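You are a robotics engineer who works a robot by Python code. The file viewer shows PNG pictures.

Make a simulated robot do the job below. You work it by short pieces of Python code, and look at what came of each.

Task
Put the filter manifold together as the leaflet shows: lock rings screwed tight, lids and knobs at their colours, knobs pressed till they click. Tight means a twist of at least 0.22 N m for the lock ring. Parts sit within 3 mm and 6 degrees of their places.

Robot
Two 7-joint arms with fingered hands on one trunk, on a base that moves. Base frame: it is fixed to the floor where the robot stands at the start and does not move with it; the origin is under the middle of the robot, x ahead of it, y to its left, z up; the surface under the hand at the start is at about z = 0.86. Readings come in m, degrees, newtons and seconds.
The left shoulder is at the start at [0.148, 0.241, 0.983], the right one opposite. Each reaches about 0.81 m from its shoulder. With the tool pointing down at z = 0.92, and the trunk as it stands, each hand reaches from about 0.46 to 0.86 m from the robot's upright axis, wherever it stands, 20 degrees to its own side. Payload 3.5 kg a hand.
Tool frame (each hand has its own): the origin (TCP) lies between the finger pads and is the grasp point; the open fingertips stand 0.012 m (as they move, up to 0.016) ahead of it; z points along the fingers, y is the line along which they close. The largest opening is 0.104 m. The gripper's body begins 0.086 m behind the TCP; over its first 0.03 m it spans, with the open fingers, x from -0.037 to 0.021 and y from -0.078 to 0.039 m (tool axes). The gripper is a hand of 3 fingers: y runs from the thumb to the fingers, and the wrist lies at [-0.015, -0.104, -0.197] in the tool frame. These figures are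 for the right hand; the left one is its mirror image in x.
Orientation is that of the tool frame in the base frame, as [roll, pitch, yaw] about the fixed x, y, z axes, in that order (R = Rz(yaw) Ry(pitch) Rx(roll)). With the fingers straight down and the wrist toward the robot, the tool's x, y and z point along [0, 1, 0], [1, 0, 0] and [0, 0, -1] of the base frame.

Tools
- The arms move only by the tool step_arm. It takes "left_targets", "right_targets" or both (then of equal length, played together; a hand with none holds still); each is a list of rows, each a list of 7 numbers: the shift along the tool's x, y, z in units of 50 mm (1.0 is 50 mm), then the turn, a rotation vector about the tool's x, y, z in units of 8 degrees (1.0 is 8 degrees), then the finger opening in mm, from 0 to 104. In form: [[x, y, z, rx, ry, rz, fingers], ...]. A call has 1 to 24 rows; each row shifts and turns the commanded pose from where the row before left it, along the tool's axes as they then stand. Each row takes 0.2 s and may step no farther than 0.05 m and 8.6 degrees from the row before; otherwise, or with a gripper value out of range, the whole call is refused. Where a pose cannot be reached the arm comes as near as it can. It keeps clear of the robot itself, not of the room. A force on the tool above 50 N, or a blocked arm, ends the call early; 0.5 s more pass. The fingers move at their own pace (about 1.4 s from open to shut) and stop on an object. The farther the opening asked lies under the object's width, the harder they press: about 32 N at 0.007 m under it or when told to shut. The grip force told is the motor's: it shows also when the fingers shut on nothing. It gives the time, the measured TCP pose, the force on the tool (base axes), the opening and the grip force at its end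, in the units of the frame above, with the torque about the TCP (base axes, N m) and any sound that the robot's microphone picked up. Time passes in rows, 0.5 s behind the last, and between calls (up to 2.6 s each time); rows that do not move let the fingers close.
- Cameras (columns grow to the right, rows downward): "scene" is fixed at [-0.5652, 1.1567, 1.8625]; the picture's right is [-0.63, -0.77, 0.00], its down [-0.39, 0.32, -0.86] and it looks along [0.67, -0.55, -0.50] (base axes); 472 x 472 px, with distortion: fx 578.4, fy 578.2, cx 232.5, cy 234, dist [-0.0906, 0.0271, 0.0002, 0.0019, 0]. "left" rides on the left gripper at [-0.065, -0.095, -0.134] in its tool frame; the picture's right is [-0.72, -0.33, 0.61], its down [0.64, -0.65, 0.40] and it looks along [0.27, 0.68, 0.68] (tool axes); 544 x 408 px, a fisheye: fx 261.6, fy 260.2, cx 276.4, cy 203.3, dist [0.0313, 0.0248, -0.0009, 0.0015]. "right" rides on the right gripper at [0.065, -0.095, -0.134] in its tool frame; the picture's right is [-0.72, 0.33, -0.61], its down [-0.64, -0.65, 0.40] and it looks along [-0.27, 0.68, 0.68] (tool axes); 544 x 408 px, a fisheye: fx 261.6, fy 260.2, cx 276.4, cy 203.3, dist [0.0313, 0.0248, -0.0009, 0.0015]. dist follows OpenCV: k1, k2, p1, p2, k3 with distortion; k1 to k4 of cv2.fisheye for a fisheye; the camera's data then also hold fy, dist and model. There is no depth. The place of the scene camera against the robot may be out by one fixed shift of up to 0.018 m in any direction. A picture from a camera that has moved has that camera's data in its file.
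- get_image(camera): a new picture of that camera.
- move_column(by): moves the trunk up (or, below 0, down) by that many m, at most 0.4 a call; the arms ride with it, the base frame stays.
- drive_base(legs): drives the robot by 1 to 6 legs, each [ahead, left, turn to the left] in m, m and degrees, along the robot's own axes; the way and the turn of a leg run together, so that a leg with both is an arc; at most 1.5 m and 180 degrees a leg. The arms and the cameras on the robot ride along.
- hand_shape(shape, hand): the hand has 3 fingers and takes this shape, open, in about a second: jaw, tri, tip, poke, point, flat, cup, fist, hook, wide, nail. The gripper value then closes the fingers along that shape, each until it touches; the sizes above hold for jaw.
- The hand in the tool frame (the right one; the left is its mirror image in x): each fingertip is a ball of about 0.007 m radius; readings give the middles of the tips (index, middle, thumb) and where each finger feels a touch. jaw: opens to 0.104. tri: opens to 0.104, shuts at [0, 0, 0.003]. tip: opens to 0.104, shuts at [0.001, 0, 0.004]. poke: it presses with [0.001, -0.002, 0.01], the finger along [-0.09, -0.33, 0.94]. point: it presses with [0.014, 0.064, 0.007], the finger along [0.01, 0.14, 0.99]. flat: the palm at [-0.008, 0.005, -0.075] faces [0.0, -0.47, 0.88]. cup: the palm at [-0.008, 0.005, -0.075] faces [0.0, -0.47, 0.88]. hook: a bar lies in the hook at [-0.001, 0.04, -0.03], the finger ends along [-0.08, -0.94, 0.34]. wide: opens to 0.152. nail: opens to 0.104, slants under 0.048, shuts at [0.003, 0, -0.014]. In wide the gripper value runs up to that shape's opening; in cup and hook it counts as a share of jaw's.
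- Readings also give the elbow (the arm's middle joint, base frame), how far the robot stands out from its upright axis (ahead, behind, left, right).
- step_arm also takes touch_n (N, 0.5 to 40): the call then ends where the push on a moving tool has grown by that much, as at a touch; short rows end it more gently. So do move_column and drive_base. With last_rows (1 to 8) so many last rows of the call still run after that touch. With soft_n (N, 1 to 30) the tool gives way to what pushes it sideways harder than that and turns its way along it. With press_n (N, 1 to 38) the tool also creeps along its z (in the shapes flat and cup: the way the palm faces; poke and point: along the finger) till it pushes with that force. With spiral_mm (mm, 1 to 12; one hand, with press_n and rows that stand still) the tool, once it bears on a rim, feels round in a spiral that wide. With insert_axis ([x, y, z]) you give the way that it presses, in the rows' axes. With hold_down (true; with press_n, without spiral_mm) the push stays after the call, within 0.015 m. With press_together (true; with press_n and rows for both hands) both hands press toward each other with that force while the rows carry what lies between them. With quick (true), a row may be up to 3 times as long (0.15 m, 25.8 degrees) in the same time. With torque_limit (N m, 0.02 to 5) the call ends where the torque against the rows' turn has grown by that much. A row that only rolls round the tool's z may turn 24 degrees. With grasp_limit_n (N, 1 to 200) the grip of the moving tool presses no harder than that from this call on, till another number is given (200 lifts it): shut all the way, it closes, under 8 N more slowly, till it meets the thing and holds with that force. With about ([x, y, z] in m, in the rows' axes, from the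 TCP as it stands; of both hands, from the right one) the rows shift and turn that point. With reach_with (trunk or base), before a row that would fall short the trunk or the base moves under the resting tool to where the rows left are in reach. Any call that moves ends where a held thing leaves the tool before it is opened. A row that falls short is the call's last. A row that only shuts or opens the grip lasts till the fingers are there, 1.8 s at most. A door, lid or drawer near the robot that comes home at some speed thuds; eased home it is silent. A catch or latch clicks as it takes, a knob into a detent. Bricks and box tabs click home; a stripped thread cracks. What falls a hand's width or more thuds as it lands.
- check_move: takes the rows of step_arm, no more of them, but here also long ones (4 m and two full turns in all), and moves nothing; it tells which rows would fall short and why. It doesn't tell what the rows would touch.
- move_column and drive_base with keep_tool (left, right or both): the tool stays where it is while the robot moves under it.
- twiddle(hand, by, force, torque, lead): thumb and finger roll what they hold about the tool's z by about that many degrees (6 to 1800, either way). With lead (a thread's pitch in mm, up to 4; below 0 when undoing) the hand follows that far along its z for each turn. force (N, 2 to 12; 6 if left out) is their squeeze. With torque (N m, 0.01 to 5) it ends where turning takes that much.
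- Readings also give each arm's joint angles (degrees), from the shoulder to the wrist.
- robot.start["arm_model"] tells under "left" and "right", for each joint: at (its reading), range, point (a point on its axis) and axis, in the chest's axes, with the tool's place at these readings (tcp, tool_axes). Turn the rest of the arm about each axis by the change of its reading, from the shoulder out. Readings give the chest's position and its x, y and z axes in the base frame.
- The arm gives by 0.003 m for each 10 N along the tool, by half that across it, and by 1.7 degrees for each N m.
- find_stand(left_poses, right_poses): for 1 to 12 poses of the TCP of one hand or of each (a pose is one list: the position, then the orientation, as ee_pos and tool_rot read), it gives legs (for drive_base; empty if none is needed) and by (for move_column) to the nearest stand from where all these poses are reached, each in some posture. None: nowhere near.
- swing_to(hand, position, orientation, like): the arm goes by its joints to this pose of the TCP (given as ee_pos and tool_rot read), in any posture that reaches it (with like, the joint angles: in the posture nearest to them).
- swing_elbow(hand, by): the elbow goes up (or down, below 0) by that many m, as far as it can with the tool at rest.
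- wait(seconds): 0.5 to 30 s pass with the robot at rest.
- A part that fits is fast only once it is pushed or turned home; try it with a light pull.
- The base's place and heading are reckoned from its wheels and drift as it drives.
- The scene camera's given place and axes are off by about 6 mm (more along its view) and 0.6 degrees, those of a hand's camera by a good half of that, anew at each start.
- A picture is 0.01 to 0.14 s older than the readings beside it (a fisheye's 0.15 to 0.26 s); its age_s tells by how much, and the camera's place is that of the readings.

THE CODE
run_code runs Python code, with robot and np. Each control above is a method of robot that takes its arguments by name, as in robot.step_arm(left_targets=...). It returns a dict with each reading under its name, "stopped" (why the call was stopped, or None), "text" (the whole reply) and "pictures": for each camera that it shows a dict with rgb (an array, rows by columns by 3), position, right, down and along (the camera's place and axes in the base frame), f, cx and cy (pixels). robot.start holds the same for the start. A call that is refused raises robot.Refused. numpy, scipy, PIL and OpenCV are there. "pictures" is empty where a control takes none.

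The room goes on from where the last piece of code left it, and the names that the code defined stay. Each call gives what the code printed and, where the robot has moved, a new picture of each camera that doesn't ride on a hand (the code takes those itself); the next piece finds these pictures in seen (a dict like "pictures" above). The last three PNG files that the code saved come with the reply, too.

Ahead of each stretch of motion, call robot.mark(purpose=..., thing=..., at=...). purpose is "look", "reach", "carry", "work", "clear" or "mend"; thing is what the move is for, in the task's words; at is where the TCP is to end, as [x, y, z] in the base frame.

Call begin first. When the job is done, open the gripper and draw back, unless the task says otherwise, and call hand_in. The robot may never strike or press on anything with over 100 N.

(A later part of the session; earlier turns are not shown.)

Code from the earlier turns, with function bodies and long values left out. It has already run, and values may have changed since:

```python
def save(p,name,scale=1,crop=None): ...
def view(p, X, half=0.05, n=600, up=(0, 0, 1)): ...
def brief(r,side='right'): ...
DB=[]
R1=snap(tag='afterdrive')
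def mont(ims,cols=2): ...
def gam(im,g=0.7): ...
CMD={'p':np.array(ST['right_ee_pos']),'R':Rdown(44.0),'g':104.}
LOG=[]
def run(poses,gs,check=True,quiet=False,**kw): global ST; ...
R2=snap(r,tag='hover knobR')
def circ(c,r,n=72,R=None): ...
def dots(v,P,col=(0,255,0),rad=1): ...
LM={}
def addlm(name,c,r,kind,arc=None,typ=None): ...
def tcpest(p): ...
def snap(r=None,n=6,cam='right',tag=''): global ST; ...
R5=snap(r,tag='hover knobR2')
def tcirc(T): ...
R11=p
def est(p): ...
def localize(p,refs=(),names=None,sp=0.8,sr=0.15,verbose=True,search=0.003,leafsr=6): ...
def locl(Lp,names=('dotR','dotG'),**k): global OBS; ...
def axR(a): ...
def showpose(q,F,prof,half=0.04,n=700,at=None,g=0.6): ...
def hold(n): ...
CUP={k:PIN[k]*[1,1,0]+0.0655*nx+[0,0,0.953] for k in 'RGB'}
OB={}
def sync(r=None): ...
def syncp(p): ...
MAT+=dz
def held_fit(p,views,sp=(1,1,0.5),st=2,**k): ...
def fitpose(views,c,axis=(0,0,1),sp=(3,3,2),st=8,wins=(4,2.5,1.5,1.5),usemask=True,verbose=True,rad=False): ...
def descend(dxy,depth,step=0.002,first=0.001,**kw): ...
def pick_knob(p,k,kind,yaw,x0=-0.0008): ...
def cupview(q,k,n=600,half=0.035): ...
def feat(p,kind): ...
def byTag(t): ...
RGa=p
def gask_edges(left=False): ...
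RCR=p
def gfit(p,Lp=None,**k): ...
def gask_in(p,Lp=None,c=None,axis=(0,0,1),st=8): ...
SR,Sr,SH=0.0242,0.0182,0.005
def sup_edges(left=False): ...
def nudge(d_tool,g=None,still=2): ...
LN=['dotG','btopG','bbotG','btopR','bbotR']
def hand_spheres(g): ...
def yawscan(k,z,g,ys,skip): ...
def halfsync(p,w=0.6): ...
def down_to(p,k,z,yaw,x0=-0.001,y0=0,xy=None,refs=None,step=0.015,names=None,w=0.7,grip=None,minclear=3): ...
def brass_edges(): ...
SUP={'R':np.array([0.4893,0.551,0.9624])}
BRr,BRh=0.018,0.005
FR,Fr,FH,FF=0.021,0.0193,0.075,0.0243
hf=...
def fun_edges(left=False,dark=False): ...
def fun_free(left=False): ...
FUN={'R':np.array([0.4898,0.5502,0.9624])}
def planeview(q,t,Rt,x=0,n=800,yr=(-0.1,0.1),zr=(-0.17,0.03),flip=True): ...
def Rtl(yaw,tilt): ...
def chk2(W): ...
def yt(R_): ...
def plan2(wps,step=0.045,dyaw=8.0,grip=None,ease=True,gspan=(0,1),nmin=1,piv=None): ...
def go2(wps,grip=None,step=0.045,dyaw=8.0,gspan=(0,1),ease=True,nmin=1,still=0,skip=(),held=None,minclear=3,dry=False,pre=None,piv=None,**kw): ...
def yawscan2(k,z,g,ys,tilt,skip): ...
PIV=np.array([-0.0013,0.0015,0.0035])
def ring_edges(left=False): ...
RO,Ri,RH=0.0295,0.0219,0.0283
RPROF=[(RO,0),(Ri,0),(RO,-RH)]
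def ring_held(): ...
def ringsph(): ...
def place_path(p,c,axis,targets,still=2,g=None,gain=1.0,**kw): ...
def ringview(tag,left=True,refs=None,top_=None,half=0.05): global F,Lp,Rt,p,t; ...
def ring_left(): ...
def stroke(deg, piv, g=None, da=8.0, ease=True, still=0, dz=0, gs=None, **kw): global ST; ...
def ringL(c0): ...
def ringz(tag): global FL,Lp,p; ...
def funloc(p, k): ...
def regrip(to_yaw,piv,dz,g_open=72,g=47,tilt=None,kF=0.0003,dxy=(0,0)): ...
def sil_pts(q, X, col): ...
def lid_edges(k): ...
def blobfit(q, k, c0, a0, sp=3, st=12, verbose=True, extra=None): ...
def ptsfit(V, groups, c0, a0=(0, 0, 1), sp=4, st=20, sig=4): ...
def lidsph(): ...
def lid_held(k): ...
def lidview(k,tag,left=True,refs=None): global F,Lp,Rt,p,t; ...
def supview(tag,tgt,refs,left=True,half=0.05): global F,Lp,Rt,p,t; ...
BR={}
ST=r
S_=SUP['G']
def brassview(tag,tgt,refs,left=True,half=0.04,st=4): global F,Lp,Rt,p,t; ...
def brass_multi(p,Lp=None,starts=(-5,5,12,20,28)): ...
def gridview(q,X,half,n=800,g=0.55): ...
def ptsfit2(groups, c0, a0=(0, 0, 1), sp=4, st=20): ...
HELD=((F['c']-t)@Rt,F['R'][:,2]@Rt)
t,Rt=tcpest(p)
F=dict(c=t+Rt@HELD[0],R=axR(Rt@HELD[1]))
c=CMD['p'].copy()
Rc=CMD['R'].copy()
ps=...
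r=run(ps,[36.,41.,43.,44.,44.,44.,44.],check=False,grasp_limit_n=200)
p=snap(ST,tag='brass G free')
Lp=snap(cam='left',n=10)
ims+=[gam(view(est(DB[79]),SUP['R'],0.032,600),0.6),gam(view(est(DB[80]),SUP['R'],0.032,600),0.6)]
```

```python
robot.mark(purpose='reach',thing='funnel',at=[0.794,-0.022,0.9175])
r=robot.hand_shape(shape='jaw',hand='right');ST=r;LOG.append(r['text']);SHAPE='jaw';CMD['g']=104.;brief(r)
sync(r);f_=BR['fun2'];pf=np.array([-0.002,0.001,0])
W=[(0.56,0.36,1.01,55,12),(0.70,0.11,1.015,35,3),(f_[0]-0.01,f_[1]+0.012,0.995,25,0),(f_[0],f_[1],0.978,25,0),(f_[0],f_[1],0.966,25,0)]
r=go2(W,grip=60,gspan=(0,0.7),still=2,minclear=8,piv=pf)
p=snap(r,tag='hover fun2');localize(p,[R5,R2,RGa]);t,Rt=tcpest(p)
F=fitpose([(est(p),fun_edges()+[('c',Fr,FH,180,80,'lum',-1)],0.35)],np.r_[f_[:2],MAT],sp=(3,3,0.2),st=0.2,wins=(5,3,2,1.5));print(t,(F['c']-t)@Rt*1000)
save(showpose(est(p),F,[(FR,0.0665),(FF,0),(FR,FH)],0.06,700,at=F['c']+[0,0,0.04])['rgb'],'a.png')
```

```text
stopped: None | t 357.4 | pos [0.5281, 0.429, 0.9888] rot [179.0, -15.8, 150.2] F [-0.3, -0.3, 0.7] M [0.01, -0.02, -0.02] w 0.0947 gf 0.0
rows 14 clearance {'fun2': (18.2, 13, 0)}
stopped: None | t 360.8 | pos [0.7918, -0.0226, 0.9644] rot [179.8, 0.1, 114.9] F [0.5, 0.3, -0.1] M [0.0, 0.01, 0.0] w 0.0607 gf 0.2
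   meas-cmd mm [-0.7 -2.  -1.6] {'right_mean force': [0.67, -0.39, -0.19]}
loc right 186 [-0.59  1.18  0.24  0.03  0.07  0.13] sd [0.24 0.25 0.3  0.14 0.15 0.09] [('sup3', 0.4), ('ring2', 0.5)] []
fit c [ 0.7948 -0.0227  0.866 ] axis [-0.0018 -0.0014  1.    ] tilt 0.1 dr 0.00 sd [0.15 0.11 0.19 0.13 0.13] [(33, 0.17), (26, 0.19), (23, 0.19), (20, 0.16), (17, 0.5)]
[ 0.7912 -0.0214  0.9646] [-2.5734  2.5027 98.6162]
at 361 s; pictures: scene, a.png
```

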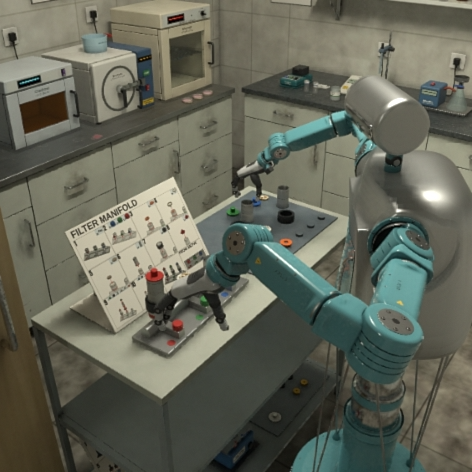

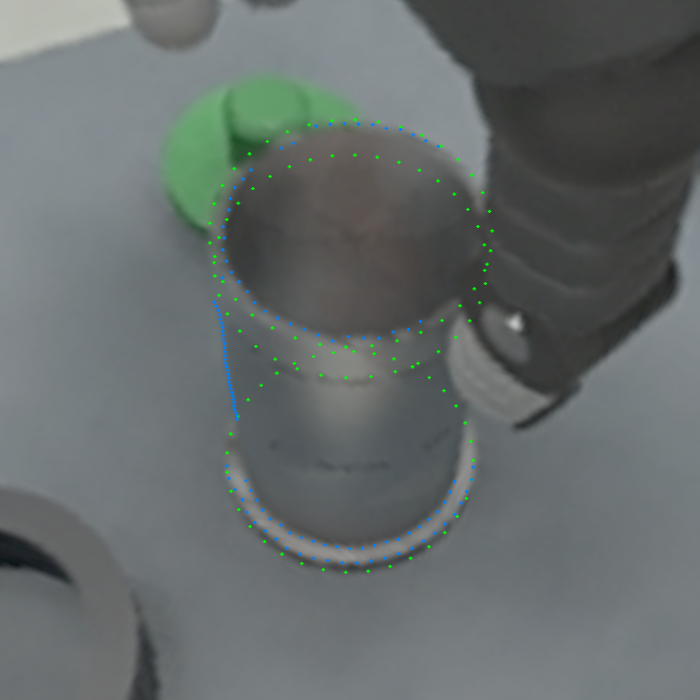

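```python
f_=F['c'].copy();halfsync(p,0.7);pf=np.array([-0.0015,0.0015,0])
r=go2([(f_[0],f_[1],0.945,25,0),(f_[0],f_[1],0.9175,25,0)],piv=pf,step=0.016,skip=['fun2'],still=2,grip=57)
p=snap(r,tag='at fun2');localize(p,[R5,R2,RGa]);t,Rt=tcpest(p)
F=fitpose([(est(p),fun_edges(),0.35)],f_,sp=(2,2,0.2),st=0.2,wins=(3,2,1.5));print(t,(F['c']-t)@Rt*1000)
save(showpose(est(p),F,[(FR,0.0665),(FF,0),(FR,FH)],0.06,700,at=F['c']+[0,0,0.04])['rgb'],'a.png')
```

```text
rows 4 clearance {}
stopped: None | t 362.1 | pos [0.7936, -0.0208, 0.9183] rot [179.8, 0.1, 114.9] F [0.4, -0.1, 0.0] M [0.02, 0.02, 0.0] w 0.0568 gf 0.0
   meas-cmd mm [0.8 1.1 0.8] {'right_mean force': [0.01, 0.35, 0.0]}
loc right 187 [-1.04  0.85 -1.42 -0.07  0.05  0.1 ] sd [0.14 0.15 0.26 0.15 0.14 0.08] [('sup3', 0.4), ('ring2', 0.5)] []
fit c [ 0.7951 -0.0225  0.866 ] axis [-0.0045  0.0033  1.    ] tilt 0.3 dr 0.00 sd [0.18 0.14 0.2  0.16 0.15] [(22, 0.09), (17, 0.38), (17, 0.2), (12, 0.47)]
[ 0.7926 -0.02    0.9169] [-3.2669  1.0647 50.9269]
at 362 s; pictures: scene, a.png
```

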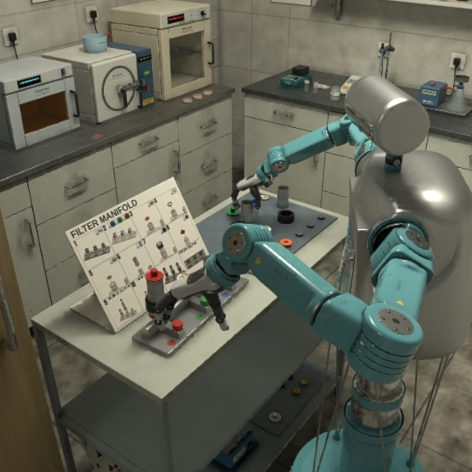

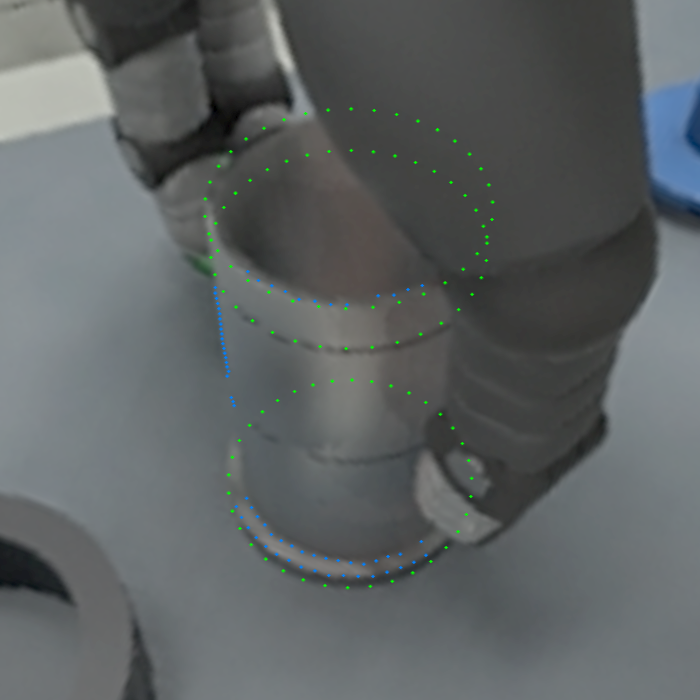

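```python
c=CMD['p']+CMD['R']@np.array([-0.0016,0,0]);Rc=CMD['R'].copy()
r=run([(c,Rc)]*6,[52.,48.,44.,40.,36.5,33.],check=False)
p=snap(r,tag='grip fun2');localize(p,[R5,R2,RGa]);t,Rt=tcpest(p)
F=fitpose([(est(p),fun_edges(),0.35)],F['c'],sp=(2,2,0.2),st=3,wins=(3,2,1.5,1.5));HELD=((F['c']-t)@Rt,F['R'][:,2]@Rt);print(t,HELD,tcirc(r['right_touch']))
save(showpose(est(p),F,[(FR,0.0665),(FF,0),(FR,FH)],0.06,700,at=F['c']+[0,0,0.04])['rgb'],'a.png')
```

```text
stopped: None | t 364.2 | pos [0.7949, -0.0218, 0.9174] rot [179.9, -0.3, 115.0] F [-1.1, -0.6, 0.6] M [0.02, -0.05, -0.02] w 0.0341 gf 15.0
   meas-cmd mm [ 1.4  1.6 -0.1] {'right_mean force': [0.05, -0.01, -0.05], 'right_touch': [[0.0052, 0.0211, 0.0039], [-0.0087, 0.0215, 0.0032], [-0.0002, -0.0185, 0.0026]]}
loc right 188 [-1.58  0.89 -0.66 -0.05  0.06  0.02] sd [0.14 0.14 0.25 0.15 0.14 0.08] [('sup3', 0.3), ('ring2', 0.5)] []
fit c [ 0.7971 -0.0222  0.866 ] axis [-0.0104  0.0125  0.9999] tilt 0.9 dr 0.00 sd [0.16 0.17 0.2  0.26 0.18] [(21, 0.11), (22, 0.26), (20, 0.24), (7, 0.24)]
[ 0.7933 -0.0209  0.9167] (array([-0.003 ,  0.0028,  0.0508]), array([ 0.0206, -0.0037, -0.9998])) (array([-0.0023,  0.002 ]), np.float64(0.020563651704547926))
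at 364 s; pictures: scene, a.png
```

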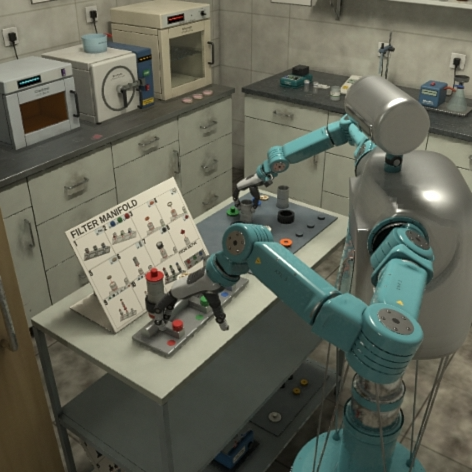

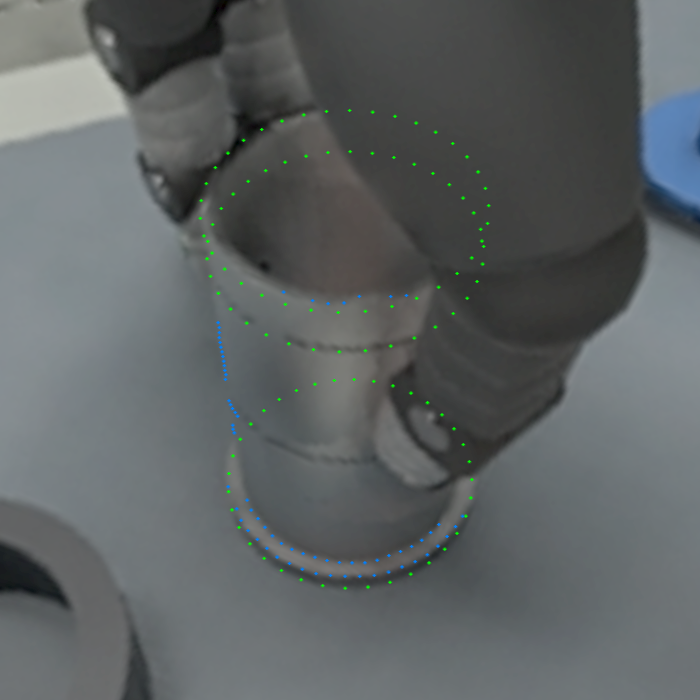

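```python
OB.pop('fun2');syncp(p);c=F['c'];S_=SUP['G'];HELD=(np.array([-0.0023,0.0027,0.0507]),np.array([0,0.002,-1.]));c=t+Rt@HELD[0]
W=[(c[0],c[1],0.895,25,0),(c[0]-0.025,c[1]+0.035,0.955,28,0),(0.61,0.26,1.0,48,0),(S_[0]+0.008,S_[1]-0.03,1.003,58,0),(S_[0],S_[1],0.992,60,0),(S_[0],S_[1],0.981,60,0)]
robot.mark(purpose='carry',thing='funnel',at=[0.526,0.430,1.013])
r=go2(W,piv=HELD[0],held=hf,still=2);print(r.get('right_touch'))
def funview(tag,tgt,refs,left=True,half=0.05,dark=True):
    global p,Lp,F,t,Rt
    p=snap(ST,tag=tag);localize(p,refs);t,Rt=tcpest(p);V=[(est(p),fun_edges(dark=dark),0.35)];qs=[p]
    if left: Lp=snap(cam='left',n=10);locl(Lp,LN);qs.append(Lp);V.append((est(Lp),fun_edges(True)[1:2],0.5))
    F=held_fit(p,V,sp=(1,1,0.5),st=1.5,wins=(1.5,1.5,1.2));print(t,(F['c']-t)@Rt*1000,F['R'][:,2]@Rt,'off',(F['c']-tgt)*1000)
    ims=[]
    for q in qs:
        a=showpose(est(q),F,[(FF,0),(FR,0.0378),(FR,FH)],half,600,at=F['c']+[0,0,0.012]);dots(a,circ(tgt,SR,36),(255,0,0));ims+=[a,gam(view(est(q),F['c']+[0,0,0.012],half,600),0.6)]
    save(mont(ims),'a.png')
funview('fun over G',S_,[R11,R1,RCR])
```

```text
rows 15 clearance {'cupG': (14.1, 14, 20)}
stopped: None | t 368.1 | pos [0.5262, 0.4265, 1.0343] rot [-179.7, 0.2, 150.0] F [0.1, -0.2, -1.2] M [0.0, -0.01, 0.03] w 0.0349 gf 8.0
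   meas-cmd mm [ 1.9 -3.2  2.6] {'right_mean force': [-0.06, 0.2, -1.54], 'right_touch': [[0.0045, 0.0212, 0.0038], [-0.0091, 0.0212, 0.0041], [0.0001, -0.0199, 0.003]]}
[[0.0045, 0.0212, 0.0038], [-0.0091, 0.0212, 0.0041], [0.0001, -0.0199, 0.003]]
loc right 189 [-0.69  0.25 -0.33 -0.06  0.08 -0.08] sd [0.1  0.11 0.13 0.04 0.04 0.02] [('dotR', 1.3), ('dotG', 0.6), ('dotB', 0.6), ('btopR', 0.3), ('bbotR', 1.0), ('btopG', 1.2), ('bbotG', 0.8), ('btopB', 1.1), ('bbotB', 1.4)] [(12, 0.3), (27, 0.2)]
loc left 190 [-0.14  0.39 -0.27 -0.05  0.03  0.06] sd [0.52 0.75 0.65 0.06 0.06 0.06] [('dotG', 0.4), ('btopG', 0.5), ('bbotG', 0.5), ('btopR', 0.5), ('bbotR', 0.3)] [(26, 0.1)]
fit c [0.5283 0.427  0.9833] axis [-0.0067 -0.0093  0.9999] tilt 0.7 dr -0.00 sd [0.22 0.21 0.42 0.29 0.26] [(25, 0.13), (20, 0.16), (16, 0.41), (6, 0.19), (14, 0.19)]
[0.5255 0.4267 1.034 ] [-2.1277  1.9192 50.6629] [-0.0016 -0.0182 -0.9998] off [ 0.634  -3.9421 20.5684]
at 368 s; pictures: scene, a.png
```

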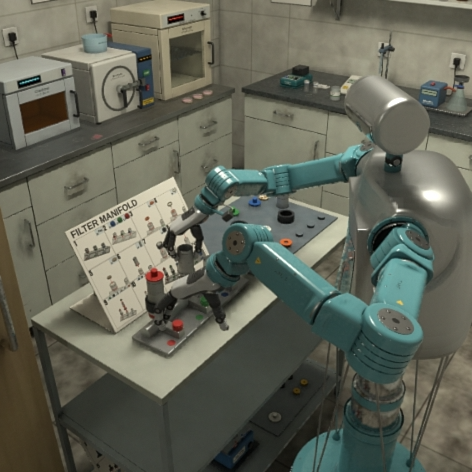

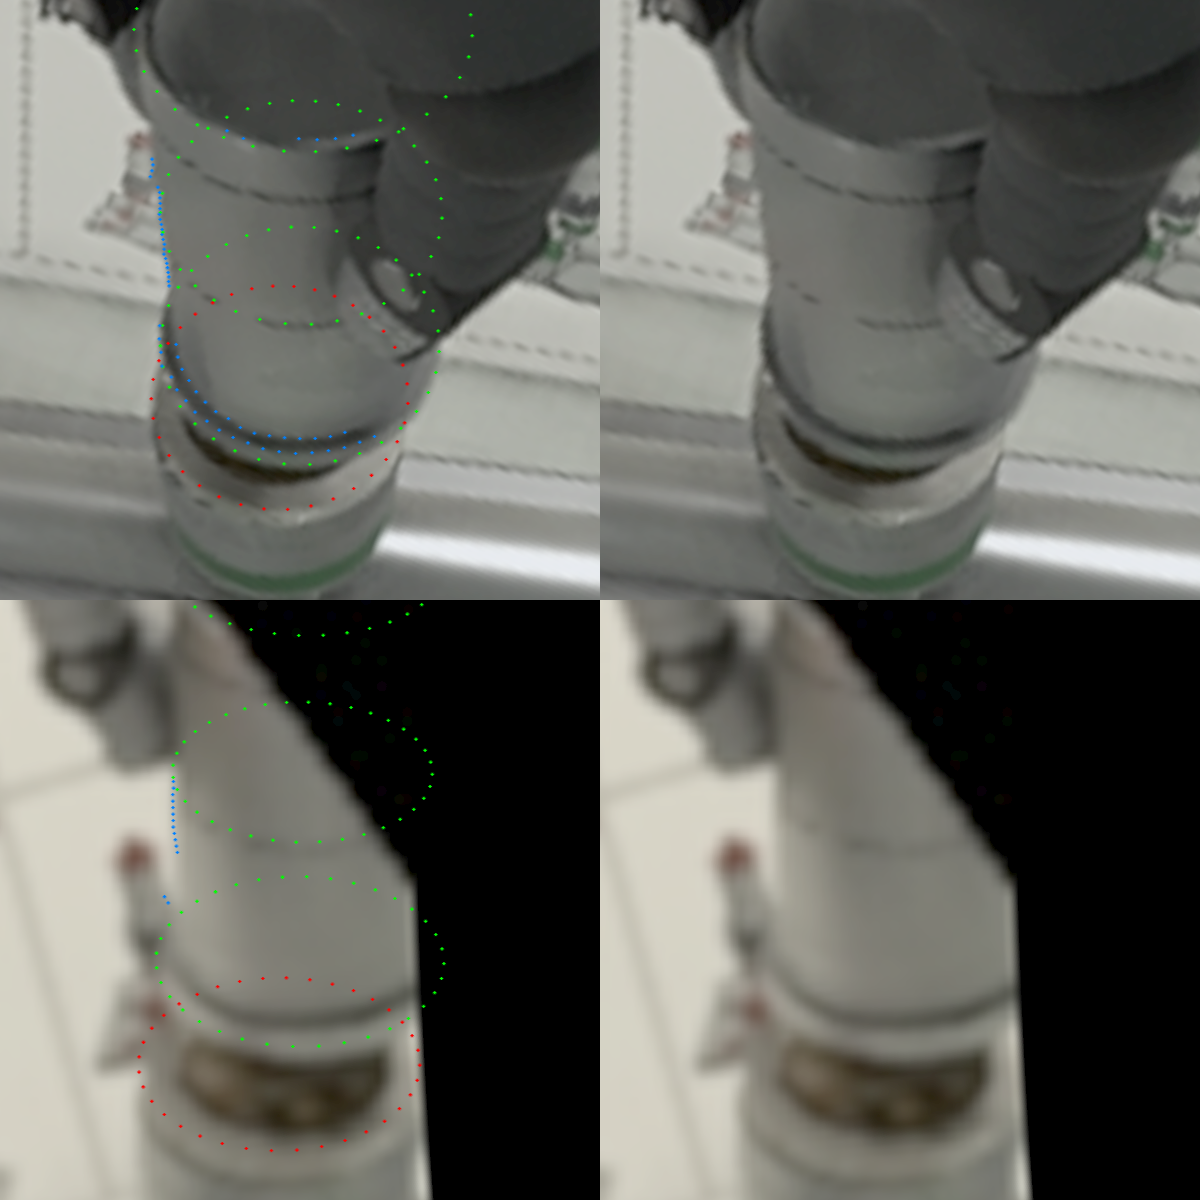

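```python
HELD=((F['c']-t)@Rt,F['R'][:,2]@Rt);c=F['c'];xy=c[:2]+0.68*(S_[:2]-c[:2])
r=place_path(p,c,[0,0,1],[(np.r_[c[:2]+0.6*(xy-c[:2]),c[2]-0.004],0.6),(np.r_[xy,c[2]-0.010],1),(np.r_[xy,S_[2]+0.0058],1)],still=2)
funview('fun near G',S_,[R11,R1,RCR])
```

```text
stopped: None | t 369.3 | pos [0.5251, 0.4302, 1.0162] rot [-179.6, 0.2, 150.0] F [0.9, 0.3, -1.0] M [-0.02, 0.02, 0.01] w 0.0347 gf 7.3
   meas-cmd mm [ 1.3 -2.2 -0.7] {'right_mean force': [-0.1, 0.38, -1.54], 'right_touch': [[0.0052, 0.0214, 0.0042], [-0.0082, 0.0212, 0.0044], [-0.0002, -0.0202, 0.0031]]}
loc right 191 [-0.01  0.26  0.65  0.08  0.03 -0.1 ] sd [0.09 0.09 0.11 0.04 0.03 0.02] [('dotR', 1.3), ('dotG', 0.5), ('dotB', 0.5), ('btopR', 0.4), ('bbotR', 0.8), ('btopG', 1.3), ('bbotG', 1.6), ('btopB', 1.3), ('bbotB', 1.3)] [(10, 0.3), (26, 0.2)]
loc left 192 [-0.34  0.38 -0.26 -0.04  0.01  0.04] sd [0.52 0.75 0.65 0.06 0.06 0.06] [('dotG', 0.4), ('btopG', 0.6), ('bbotG', 0.5), ('btopR', 0.5), ('bbotR', 0.3)] [(25, 0.1)]
fit c [0.5283 0.4304 0.9659] axis [-0.0129 -0.0062  0.9999] tilt 0.8 dr 0.00 sd [0.23 0.22 0.45 0.29 0.23] [(26, 0.17), (20, 0.28), (16, 0.31), (4, 0.1), (12, 0.4)]
[0.5251 0.4305 1.0169] [-2.6568  1.8372 50.9195] [ 0.0057 -0.0178 -0.9998] off [ 0.6355 -0.5259  3.1943]
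at 369 s; pictures: scene, a.png
```

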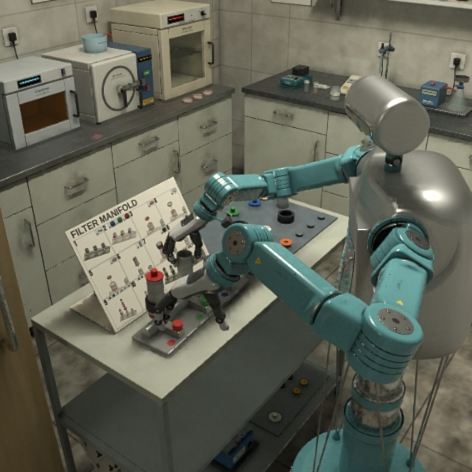

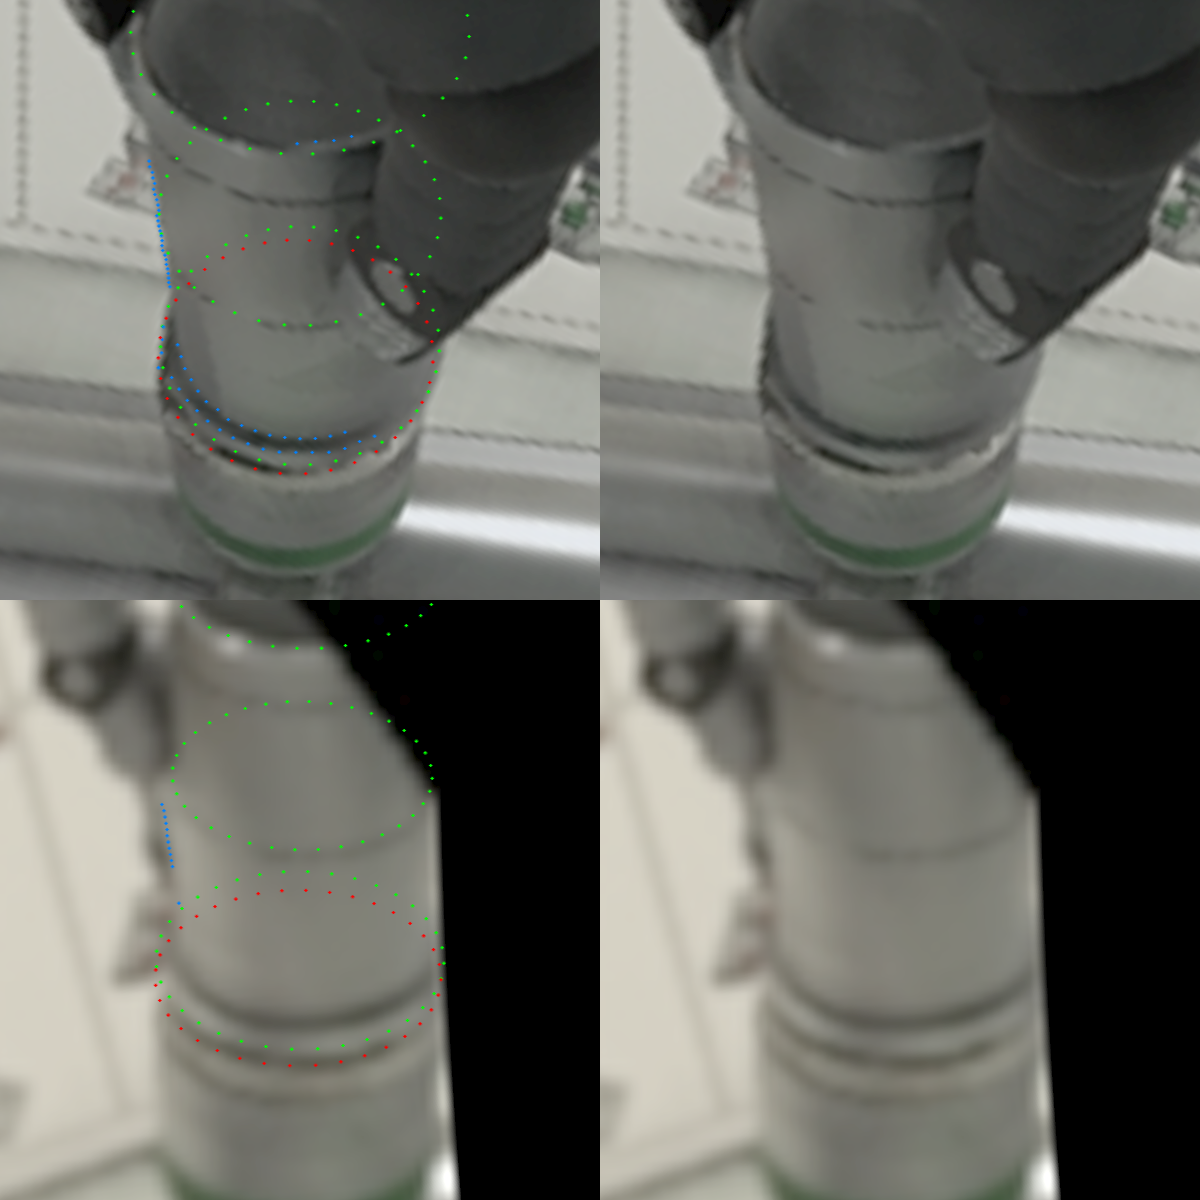

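```python
HELD=((F['c']-t)@Rt,F['R'][:,2]@Rt)
r=descend((-0.0006,0.0005),0.011,touch_n=4)
funview('fun on G',S_,[R11,R1,RCR])
```

```text
stopped: stopped in row 5 (right hand): the force on the tool changed by as much as was asked; the commanded pose now lies on the row's line, as far along as the tool got | t 370.8 | pos [0.5247, 0.4312, 1.0143] rot [-179.7, 0.2, 150.0] F [-0.3, 0.4, -0.5] M [0.01, -0.04, 0.02] w 0.0371 gf 8.0
   meas-cmd mm [ 1.5 -1.7  8.4] {'right_touch': [[0.0046, 0.0207, 0.0043], [-0.0088, 0.0207, 0.0042], [0.0002, -0.0207, 0.0028]], 'stopped in row 5 (right hand)': "the force on the tool changed by as much as was asked; the commanded pose now lies on the row's line, as far along as the tool got"}
sunk 1.9
loc right 193 [ 0.8   0.61 -0.29  0.02  0.05 -0.1 ] sd [0.09 0.09 0.11 0.04 0.03 0.02] [('dotR', 1.0), ('dotG', 0.6), ('dotB', 0.5), ('btopR', 0.4), ('bbotR', 0.9), ('btopG', 1.4), ('bbotG', 1.4), ('btopB', 1.6), ('bbotB', 1.3)] [(10, 0.3), (26, 0.2)]
loc left 194 [ 0.03  0.47 -0.31 -0.06  0.03  0.07] sd [0.52 0.77 0.67 0.06 0.06 0.07] [('dotG', 0.4), ('btopG', 0.6), ('bbotG', 0.5), ('btopR', 0.4), ('bbotR', 0.3)] [(25, 0.1)]
fit c [0.5288 0.4318 0.963 ] axis [-0.0181 -0.0163  0.9997] tilt 1.4 dr -0.00 sd [0.23 0.24 0.45 0.34 0.2 ] [(27, 0.09), (19, 0.36), (16, 0.27), (5, 0.1), (6, 0.23)]
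[0.5255 0.4318 1.014 ] [-2.7226  1.9491 50.9904] [ 0.0049 -0.0285 -0.9996] off [1.1902 0.9176 0.2846]
at 371 s; pictures: scene, a.png
```

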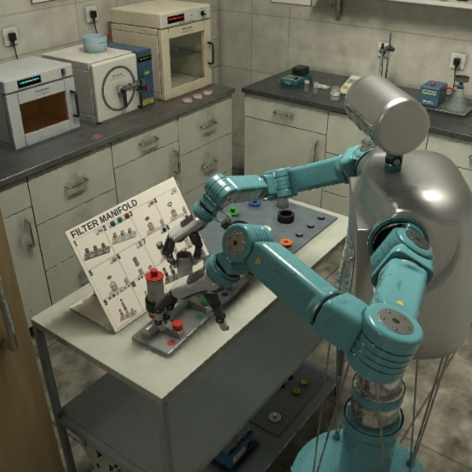

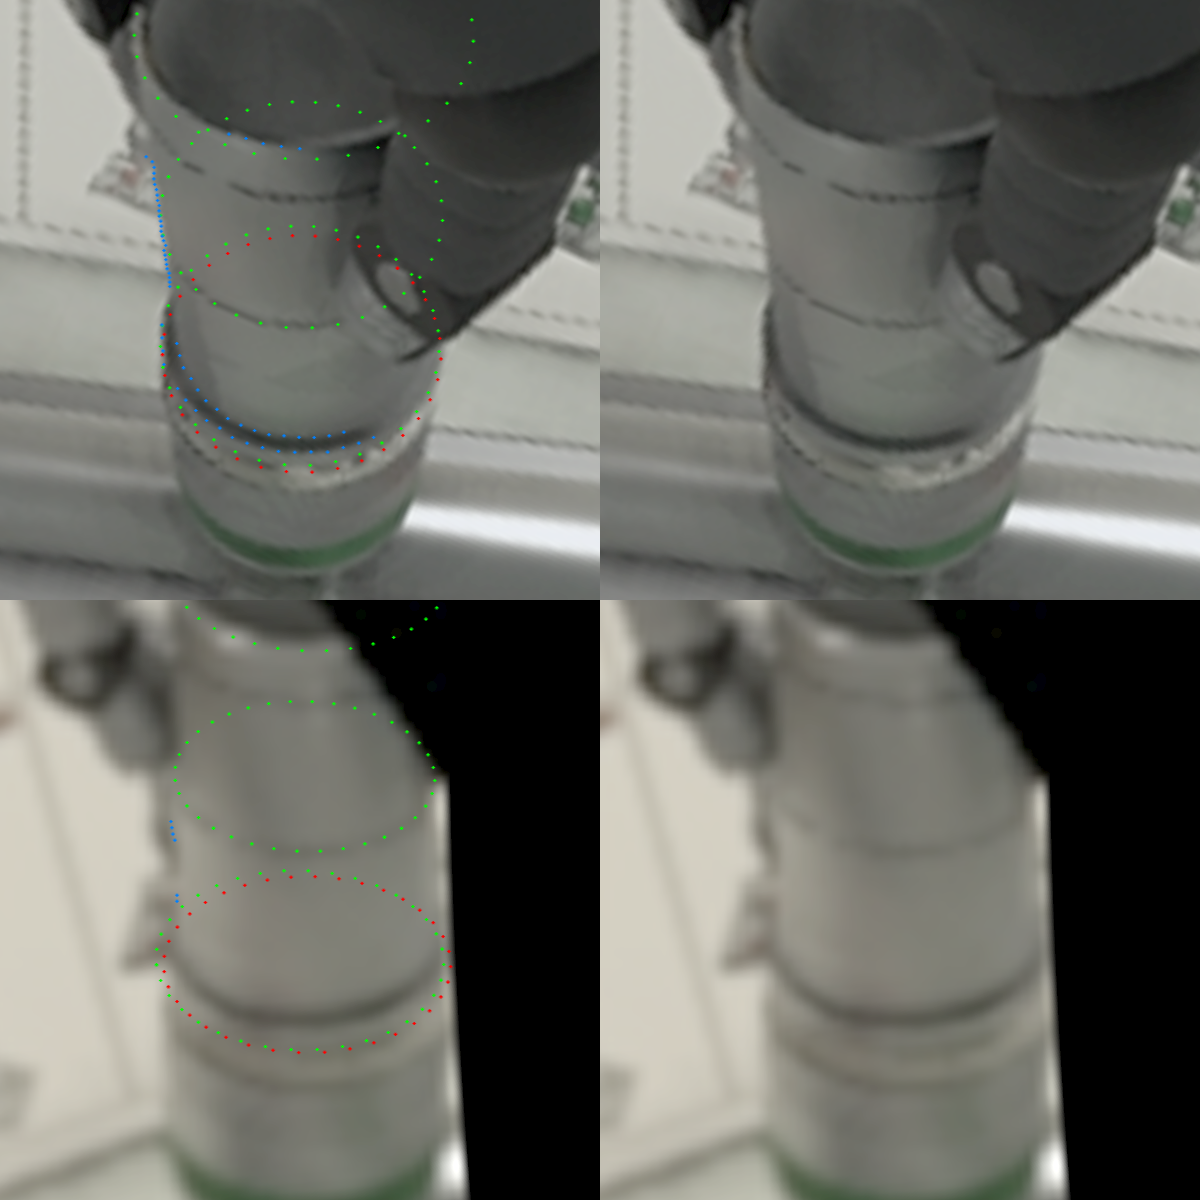

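```python
robot.mark(purpose='clear',thing='funnel',at=[0.525,0.431,1.066])
c=CMD['p'].copy();Rc=CMD['R'].copy()
ps=[(c,Rc)]*4+[(c+[0,0,0.008],Rc),(c+[0,0,0.028],Rc),(c+[0,0,0.048],Rc),(c+[0,0,0.052],Rc),(c+[0,0,0.052],Rc)]
r=run(ps,[38.,44.,52.,60.,62.,62.,62.,62.,62.],check=False)
p=snap(r,tag='fun G free');localize(p,[R11,R1,RCR],sp=1.2);Lp=snap(cam='left',n=10);locl(Lp,LN)
F=fitpose([(est(p),fun_free(),0.35)],S_+[0.0005,0.0005,0],sp=(1.5,1.5,0.3),st=2,wins=(2,1.5,1.2))
print('off',(F['c']-S_)*1000,'top',F['c']+FH*F['R'][:,2])
a=showpose(est(p),F,[(FF,0),(FR,FH)],0.06,600,at=F['c']+[0,0,0.03]);dots(a,circ(S_,SR,36),(255,0,0))
b=showpose(est(Lp),F,[(FF,0),(FR,FH)],0.06,600,at=F['c']+[0,0,0.03]);dots(b,circ(S_,SR,36),(255,0,0))
save(mont([a,b,gam(view(est(p),F['c'],0.035,600),0.6),gam(view(est(Lp),F['c'],0.035,600),0.6)]),'a.png')
```

```text
stopped: None | t 373.9 | pos [0.5237, 0.4322, 1.0683] rot [-179.7, 0.2, 150.0] F [-0.5, 0.5, -0.2] M [0.01, 0.01, -0.04] w 0.0611 gf 0.0
   meas-cmd mm [-1.  1.  2.] {}
loc right 195 [ 0.   -0.51 -1.53  0.07  0.08 -0.08] sd [0.14 0.14 0.15 0.05 0.04 0.03] [('dotR', 1.0), ('dotG', 0.6), ('dotB', 0.5), ('btopR', 0.4), ('bbotR', 1.0), ('btopG', 0.9), ('bbotG', 1.4), ('btopB', 1.2), ('bbotB', 1.0)] [(10, 0.2), (23, 0.1)]
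loc left 196 [-0.2   0.35 -0.15 -0.06  0.02  0.06] sd [0.51 0.75 0.65 0.06 0.06 0.06] [('dotG', 0.4), ('btopG', 0.7), ('bbotG', 0.6), ('btopR', 0.4), ('bbotR', 0.4)] [(27, 0.1)]
fit c [0.5284 0.4316 0.9628] axis [-0.012  -0.0115  0.9999] tilt 1.0 dr 0.00 sd [0.25 0.31 0.29 0.32 0.22] [(39, 0.09), (20, 0.16), (8, 0.27), (13, 0.4), (11, 0.1)]
off [0.8169 0.6782 0.0856] top [0.5275 0.4307 1.0378]
at 374 s; pictures: scene, a.png
```

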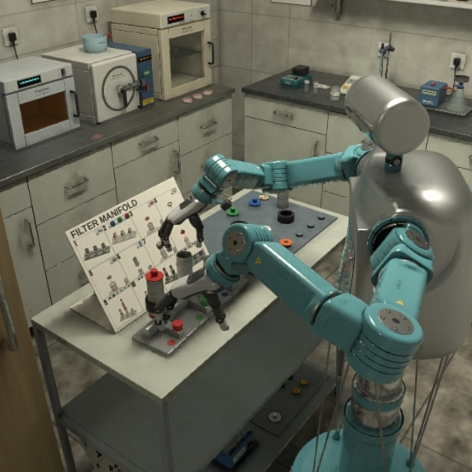

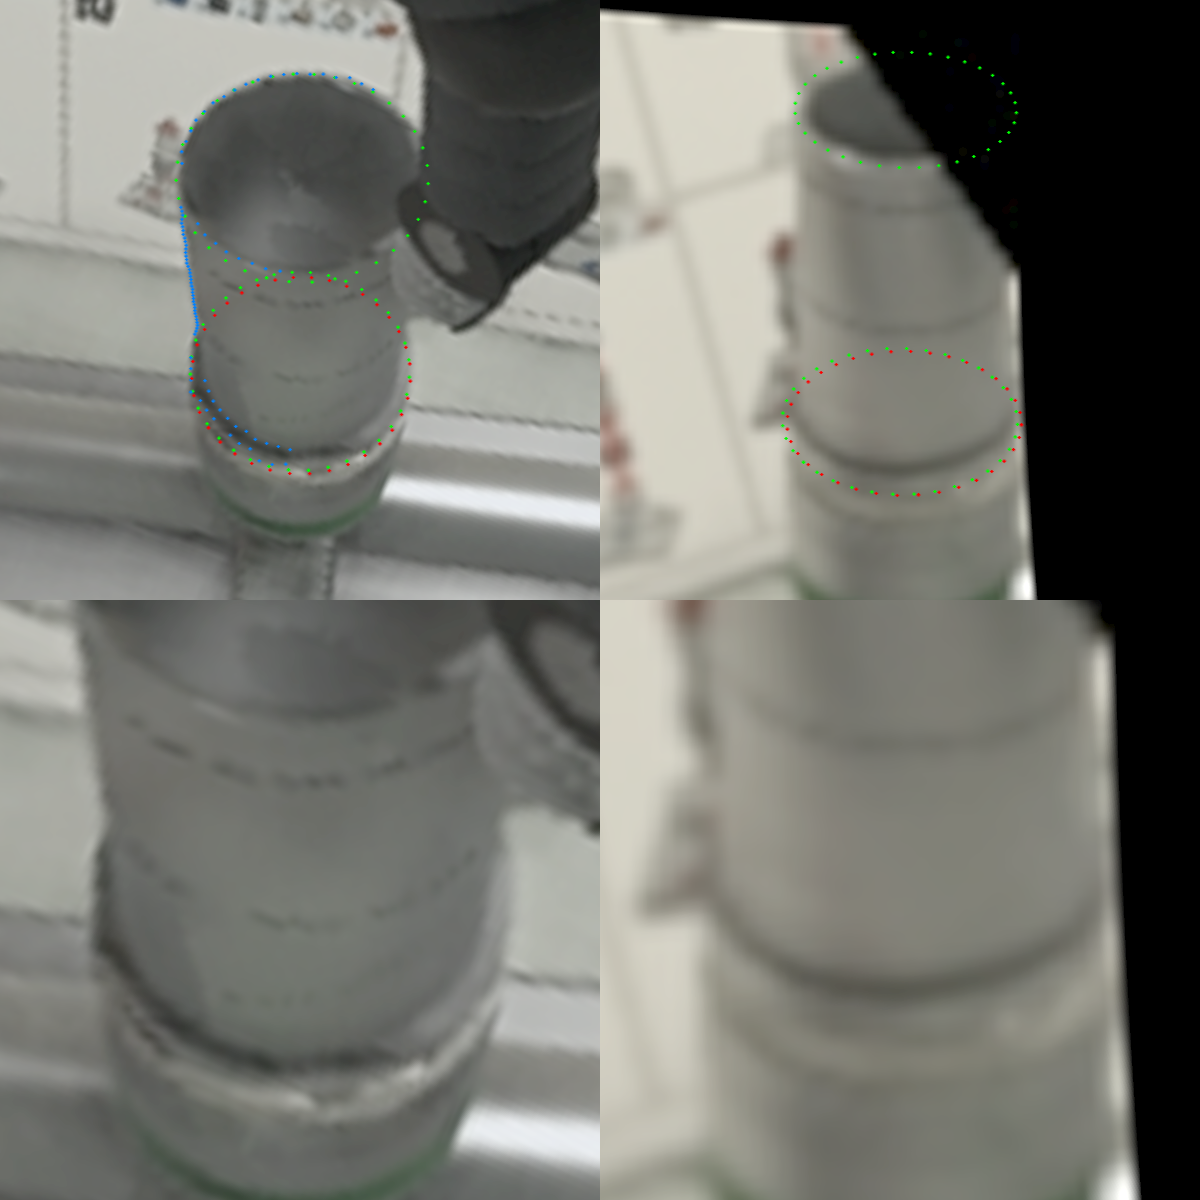

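```python
FUN['G']=np.array([0.5277,0.4309,0.9627]);OB['funG']=[0.5277,0.4309,0.0215,0.96,1.038]
for k in ['ring2','ring3']:
    print(k);yawscan2(LM[k]['c'],0.889,76,range(-40,21,15),40,[k])
print('G');yawscan2(CUP['G'],0.965,72,[-65,-55,-45,-35,70,80,90,100],36,['cupG','funG'])
x,y=CUP['G'][:2]
print(chk2([(x,y,1.07,60,40),(x,y,1.07,85,40)]+[(x,y,0.97,a,36) for a in range(85,-66,-10)]+[(x,y,0.97,85,36)]))
```

```text
ring2
-40 {} | ok
-25 {'sup3': (16.9, 0, 12)} | ok
-10 {'sup3': (12.9, 0, 11)} | ok
5 {'sup3': (6.7, 0, 11)} | ok
20 {'sup3': (7.5, 0, 11)} | ok
ring3
-40 {} | ok
-25 {} | ok
-10 {} | ok
5 {} | ok
20 {'fun3': (15.7, 0, 14)} | ok
G
-65 {} | row 2, 3 (row 2: joint 6, 7 at its end (1 is at the shoulder); short b
-55 {} | row 2, 3 (row 2: joint 6, 7 at its end (1 is at the shoulder); short b
-45 {} | row 2, 3 (row 2: joint 6, 7 at its end (1 is at the shoulder); short b
-35 {} | ok
70 {} | ok
80 {} | ok
90 {} | ok
100 {} | ok
row 18 (row 18: the arm would meet the robot's body; short by 0.001 m and 7.0 degrees; another posture of the arm reaches the last pose; with reach_with the robot looks for a place from which the rows are in reach)
at 374 s; pictures: scene
```

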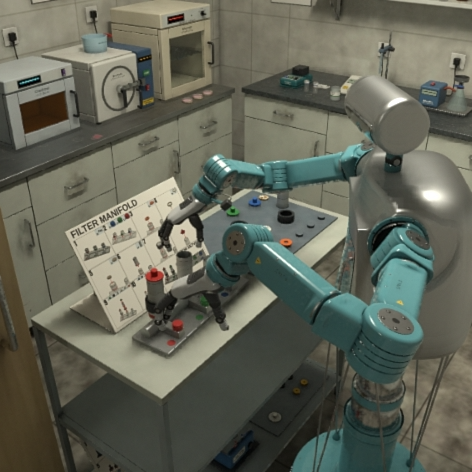

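```python
syncp(p);CMD['p'][2]+=0.001;c=LM['ring3']['c'].copy();YW=-10
W=[(0.55,0.34,1.07,52,5),(0.64,0.08,1.03,20,24),(c[0]-0.006,c[1]+0.02,0.97,YW+3,39),(c[0],c[1],0.938,YW,40),(c[0],c[1],0.925,YW,40)]
go2(W,grip=78,piv=PIV,dry=True)
robot.mark(purpose='reach',thing='lock ring',at=[0.708,-0.132,0.889])
r=go2(W,grip=78,piv=PIV,still=2,minclear=8);print(r['right_joint angles'])
p=snap(r,tag='hover ring3');localize(p,[R5,R2,RGa])
F=fitpose([(est(p),ring_edges(),0.35)],c,sp=(2,2,0.3),st=0.2,wins=(3,2,1.5,1.2));t,Rt=tcpest(p);print('ring-pivot',(F['c']-t-Rt@PIV)*1000)
save(showpose(est(p),F,RPROF,0.07,700)['rgb'],'a.png')
```

```text
rows 16 clearance {}
None
rows 16 clearance {}
stopped: None | t 377.7 | pos [0.71, -0.1259, 0.9265] rot [-179.9, -40.2, 80.2] F [0.6, 0.2, 0.6] M [0.02, -0.01, 0.0] w 0.0772 gf 0.0
   meas-cmd mm [ 3.2  6.7 -2. ] {'right_mean force': [0.09, 0.05, -0.49]}
[92.5, 119.0, -128.1, 100.5, 32.7, 3.0, 102.7]
loc right 197 [-0.34  0.57 -0.5   0.18 -0.03  0.05] sd [0.24 0.11 0.31 0.1  0.09 0.07] [('gask3', 0.3), ('sup3', 0.7), ('ring2', 0.3), ('ring3', 0.5)] []
fit c [ 0.7085 -0.1315  0.8943] axis [-0.0002 -0.0001  1.    ] tilt 0.0 dr -0.00 sd [0.2  0.12 0.26 0.2  0.2 ] [(21, 0.1), (21, 0.1), (8, 0.1)]
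ring-pivot [ -2.8225  -7.1829 -28.1983]
at 378 s; pictures: scene, a.png
```

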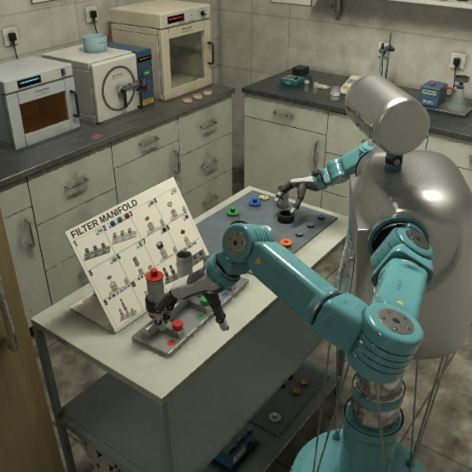

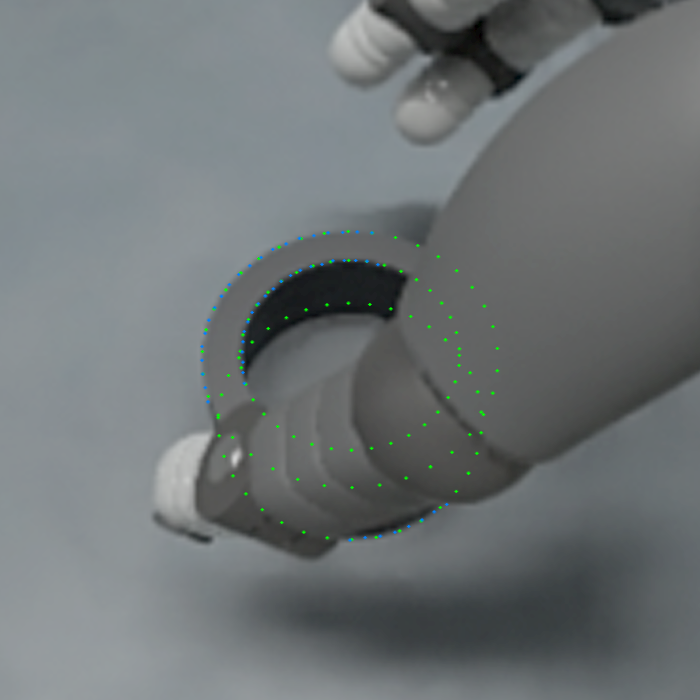

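```python
PIV=np.array([-0.0025,0.001,0.0025]);halfsync(p,0.8);c=F['c'].copy()
r=go2([(c[0],c[1],0.909,YW,40),(c[0],c[1],0.8855,YW,40)],piv=PIV,step=0.012,skip=['ring3'],still=2,grip=74)
p=snap(r,tag='at ring3');localize(p,[])
F=fitpose([(est(p),ring_edges(),0.35)],c,sp=(1.5,1.5,0.3),st=0.2,wins=(2,1.5,1.2))
t,Rt=tcpest(p);print(t,'ring-pivot',(F['c']-t-Rt@PIV)*1000,r['right_joint angles'])
save(showpose(est(p),F,RPROF,0.07,700)['rgb'],'a.png')
```

```text
rows 5 clearance {}
stopped: None | t 379.2 | pos [0.7068, -0.1344, 0.8879] rot [179.9, -40.1, 79.8] F [-0.4, 1.4, 0.0] M [-0.02, 0.0, 0.01] w 0.0748 gf 0.1
   meas-cmd mm [-0.8 -3.4 -1.1] {'right_mean force': [-0.21, 0.32, 0.26]}
loc right 198 [-0.31  1.55  1.    0.16  0.12 -0.01] sd [0.22 0.11 0.24 0.08 0.08 0.07] [('gask3', 0.4), ('sup3', 0.7), ('ring2', 0.3), ('ring3', 0.5)] []
fit c [ 0.7083 -0.1315  0.8944] axis [-0.0013 -0.0004  1.    ] tilt 0.1 dr 0.00 sd [0.23 0.13 0.27 0.19 0.18] [(26, 0.12), (26, 0.09), (4, 0.2)]
[ 0.7065 -0.1328  0.8889] ring-pivot [0.9303 1.7801 9.0222] [104.3, 119.4, -140.1, 95.0, 31.9, 4.8, 99.2]
at 379 s; pictures: scene, a.png
```

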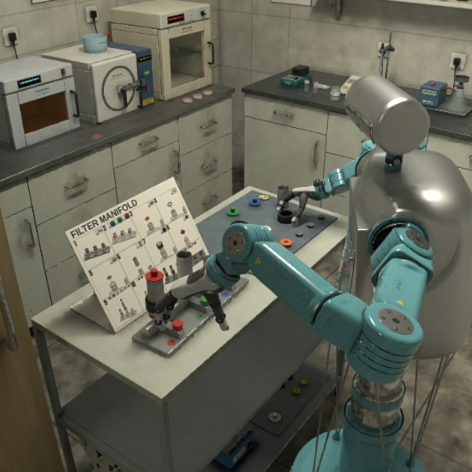

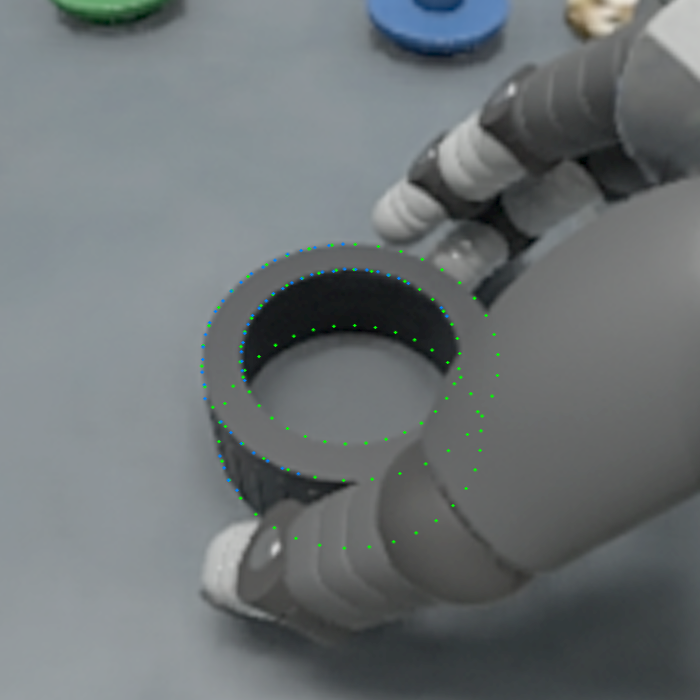

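```python
c=CMD['p']+[0.0005,0.0014,0];Rc=CMD['R'].copy()
r=run([(c,Rc)]*8,[68.,63.,59.,55.,51.,47.,47.,47.],check=False)
T=np.array(r['right_touch'])
p=snap(r,tag='grip ring3');LM['ring3']['alive']=False;localize(p,[])
F=fitpose([(est(p),ring_held(),0.35)],F['c'],sp=(2,2,0.5),st=3,wins=(3,2,1.5,1.2),usemask=False)
t,Rt=tcpest(p);print('ring-pivot',(F['c']-t-Rt@PIV)*1000,'touch world',(t+T@Rt.T-F['c']).round(4))
HELD=((F['c']-t)@Rt,F['R'][:,2]@Rt);print(HELD)
save(showpose(est(p),F,RPROF,0.05,700)['rgb'],'a.png')
OB.pop('ring3');hr=ringsph();syncp(p);c=F['c'];fx,fy=FUN['G'][:2];zt=1.0377+RH+0.008
W=[(c[0],c[1],0.925,YW,40),(c[0]-0.015,c[1]+0.04,0.99,YW+8,39),(0.61,0.20,1.07,45,37),(fx+0.015,fy-0.055,1.097,76,36),(fx,fy,zt+0.012,84,36),(fx,fy,zt,84,36)]
go2(W,piv=HELD[0],held=hr,dry=True)
```

```text
stopped: None | t 381.9 | pos [0.7076, -0.134, 0.8892] rot [179.9, -40.1, 79.8] F [-0.4, 0.3, 0.0] M [-0.02, 0.0, 0.04] w 0.0508 gf 11.1
   meas-cmd mm [-0.5 -4.4  0.2] {'right_mean force': [-0.02, -0.16, -0.09], 'right_touch': [[0.0058, 0.0285, 0.0043], [-0.0101, 0.0283, 0.0049], [-0.0007, -0.0287, 0.0029]]}
loc right 199 [-0.08  0.92  0.39 -0.04  0.27  0.2 ] sd [0.28 0.23 0.41 0.13 0.11 0.11] [('gask3', 0.2), ('sup3', 0.4), ('ring2', 0.3)] []
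fit c [ 0.7087 -0.1317  0.8949] axis [ 0.0072 -0.0021  1.    ] tilt 0.4 dr 0.00 sd [0.35 0.22 0.39 0.47 0.31] [(25, 0.1), (20, 0.12), (3, 0.48), (5, 0.11), (11, 0.09)]
ring-pivot [0.247  1.8931 8.8791] touch world [[ 0.0282  0.0007 -0.005 ]
 [ 0.0259 -0.0109 -0.0157]
 [-0.0292  0.0049 -0.0079]]
(array([ 0.0047,  0.0009, -0.0031]), array([ 0.6423,  0.0043, -0.7664]))
rows 17 clearance {'funG': (6.2, 16, 33)}
row 16, 17 (row 16: joint 1, 2 at its end (1 is at the shoulder); short by 0.011 m and 2.0 degrees; another posture of the arm reaches the last pose; with reach_with the robot looks for a place from which the rows are in reach)
at 382 s; pictures: scene, a.png
```

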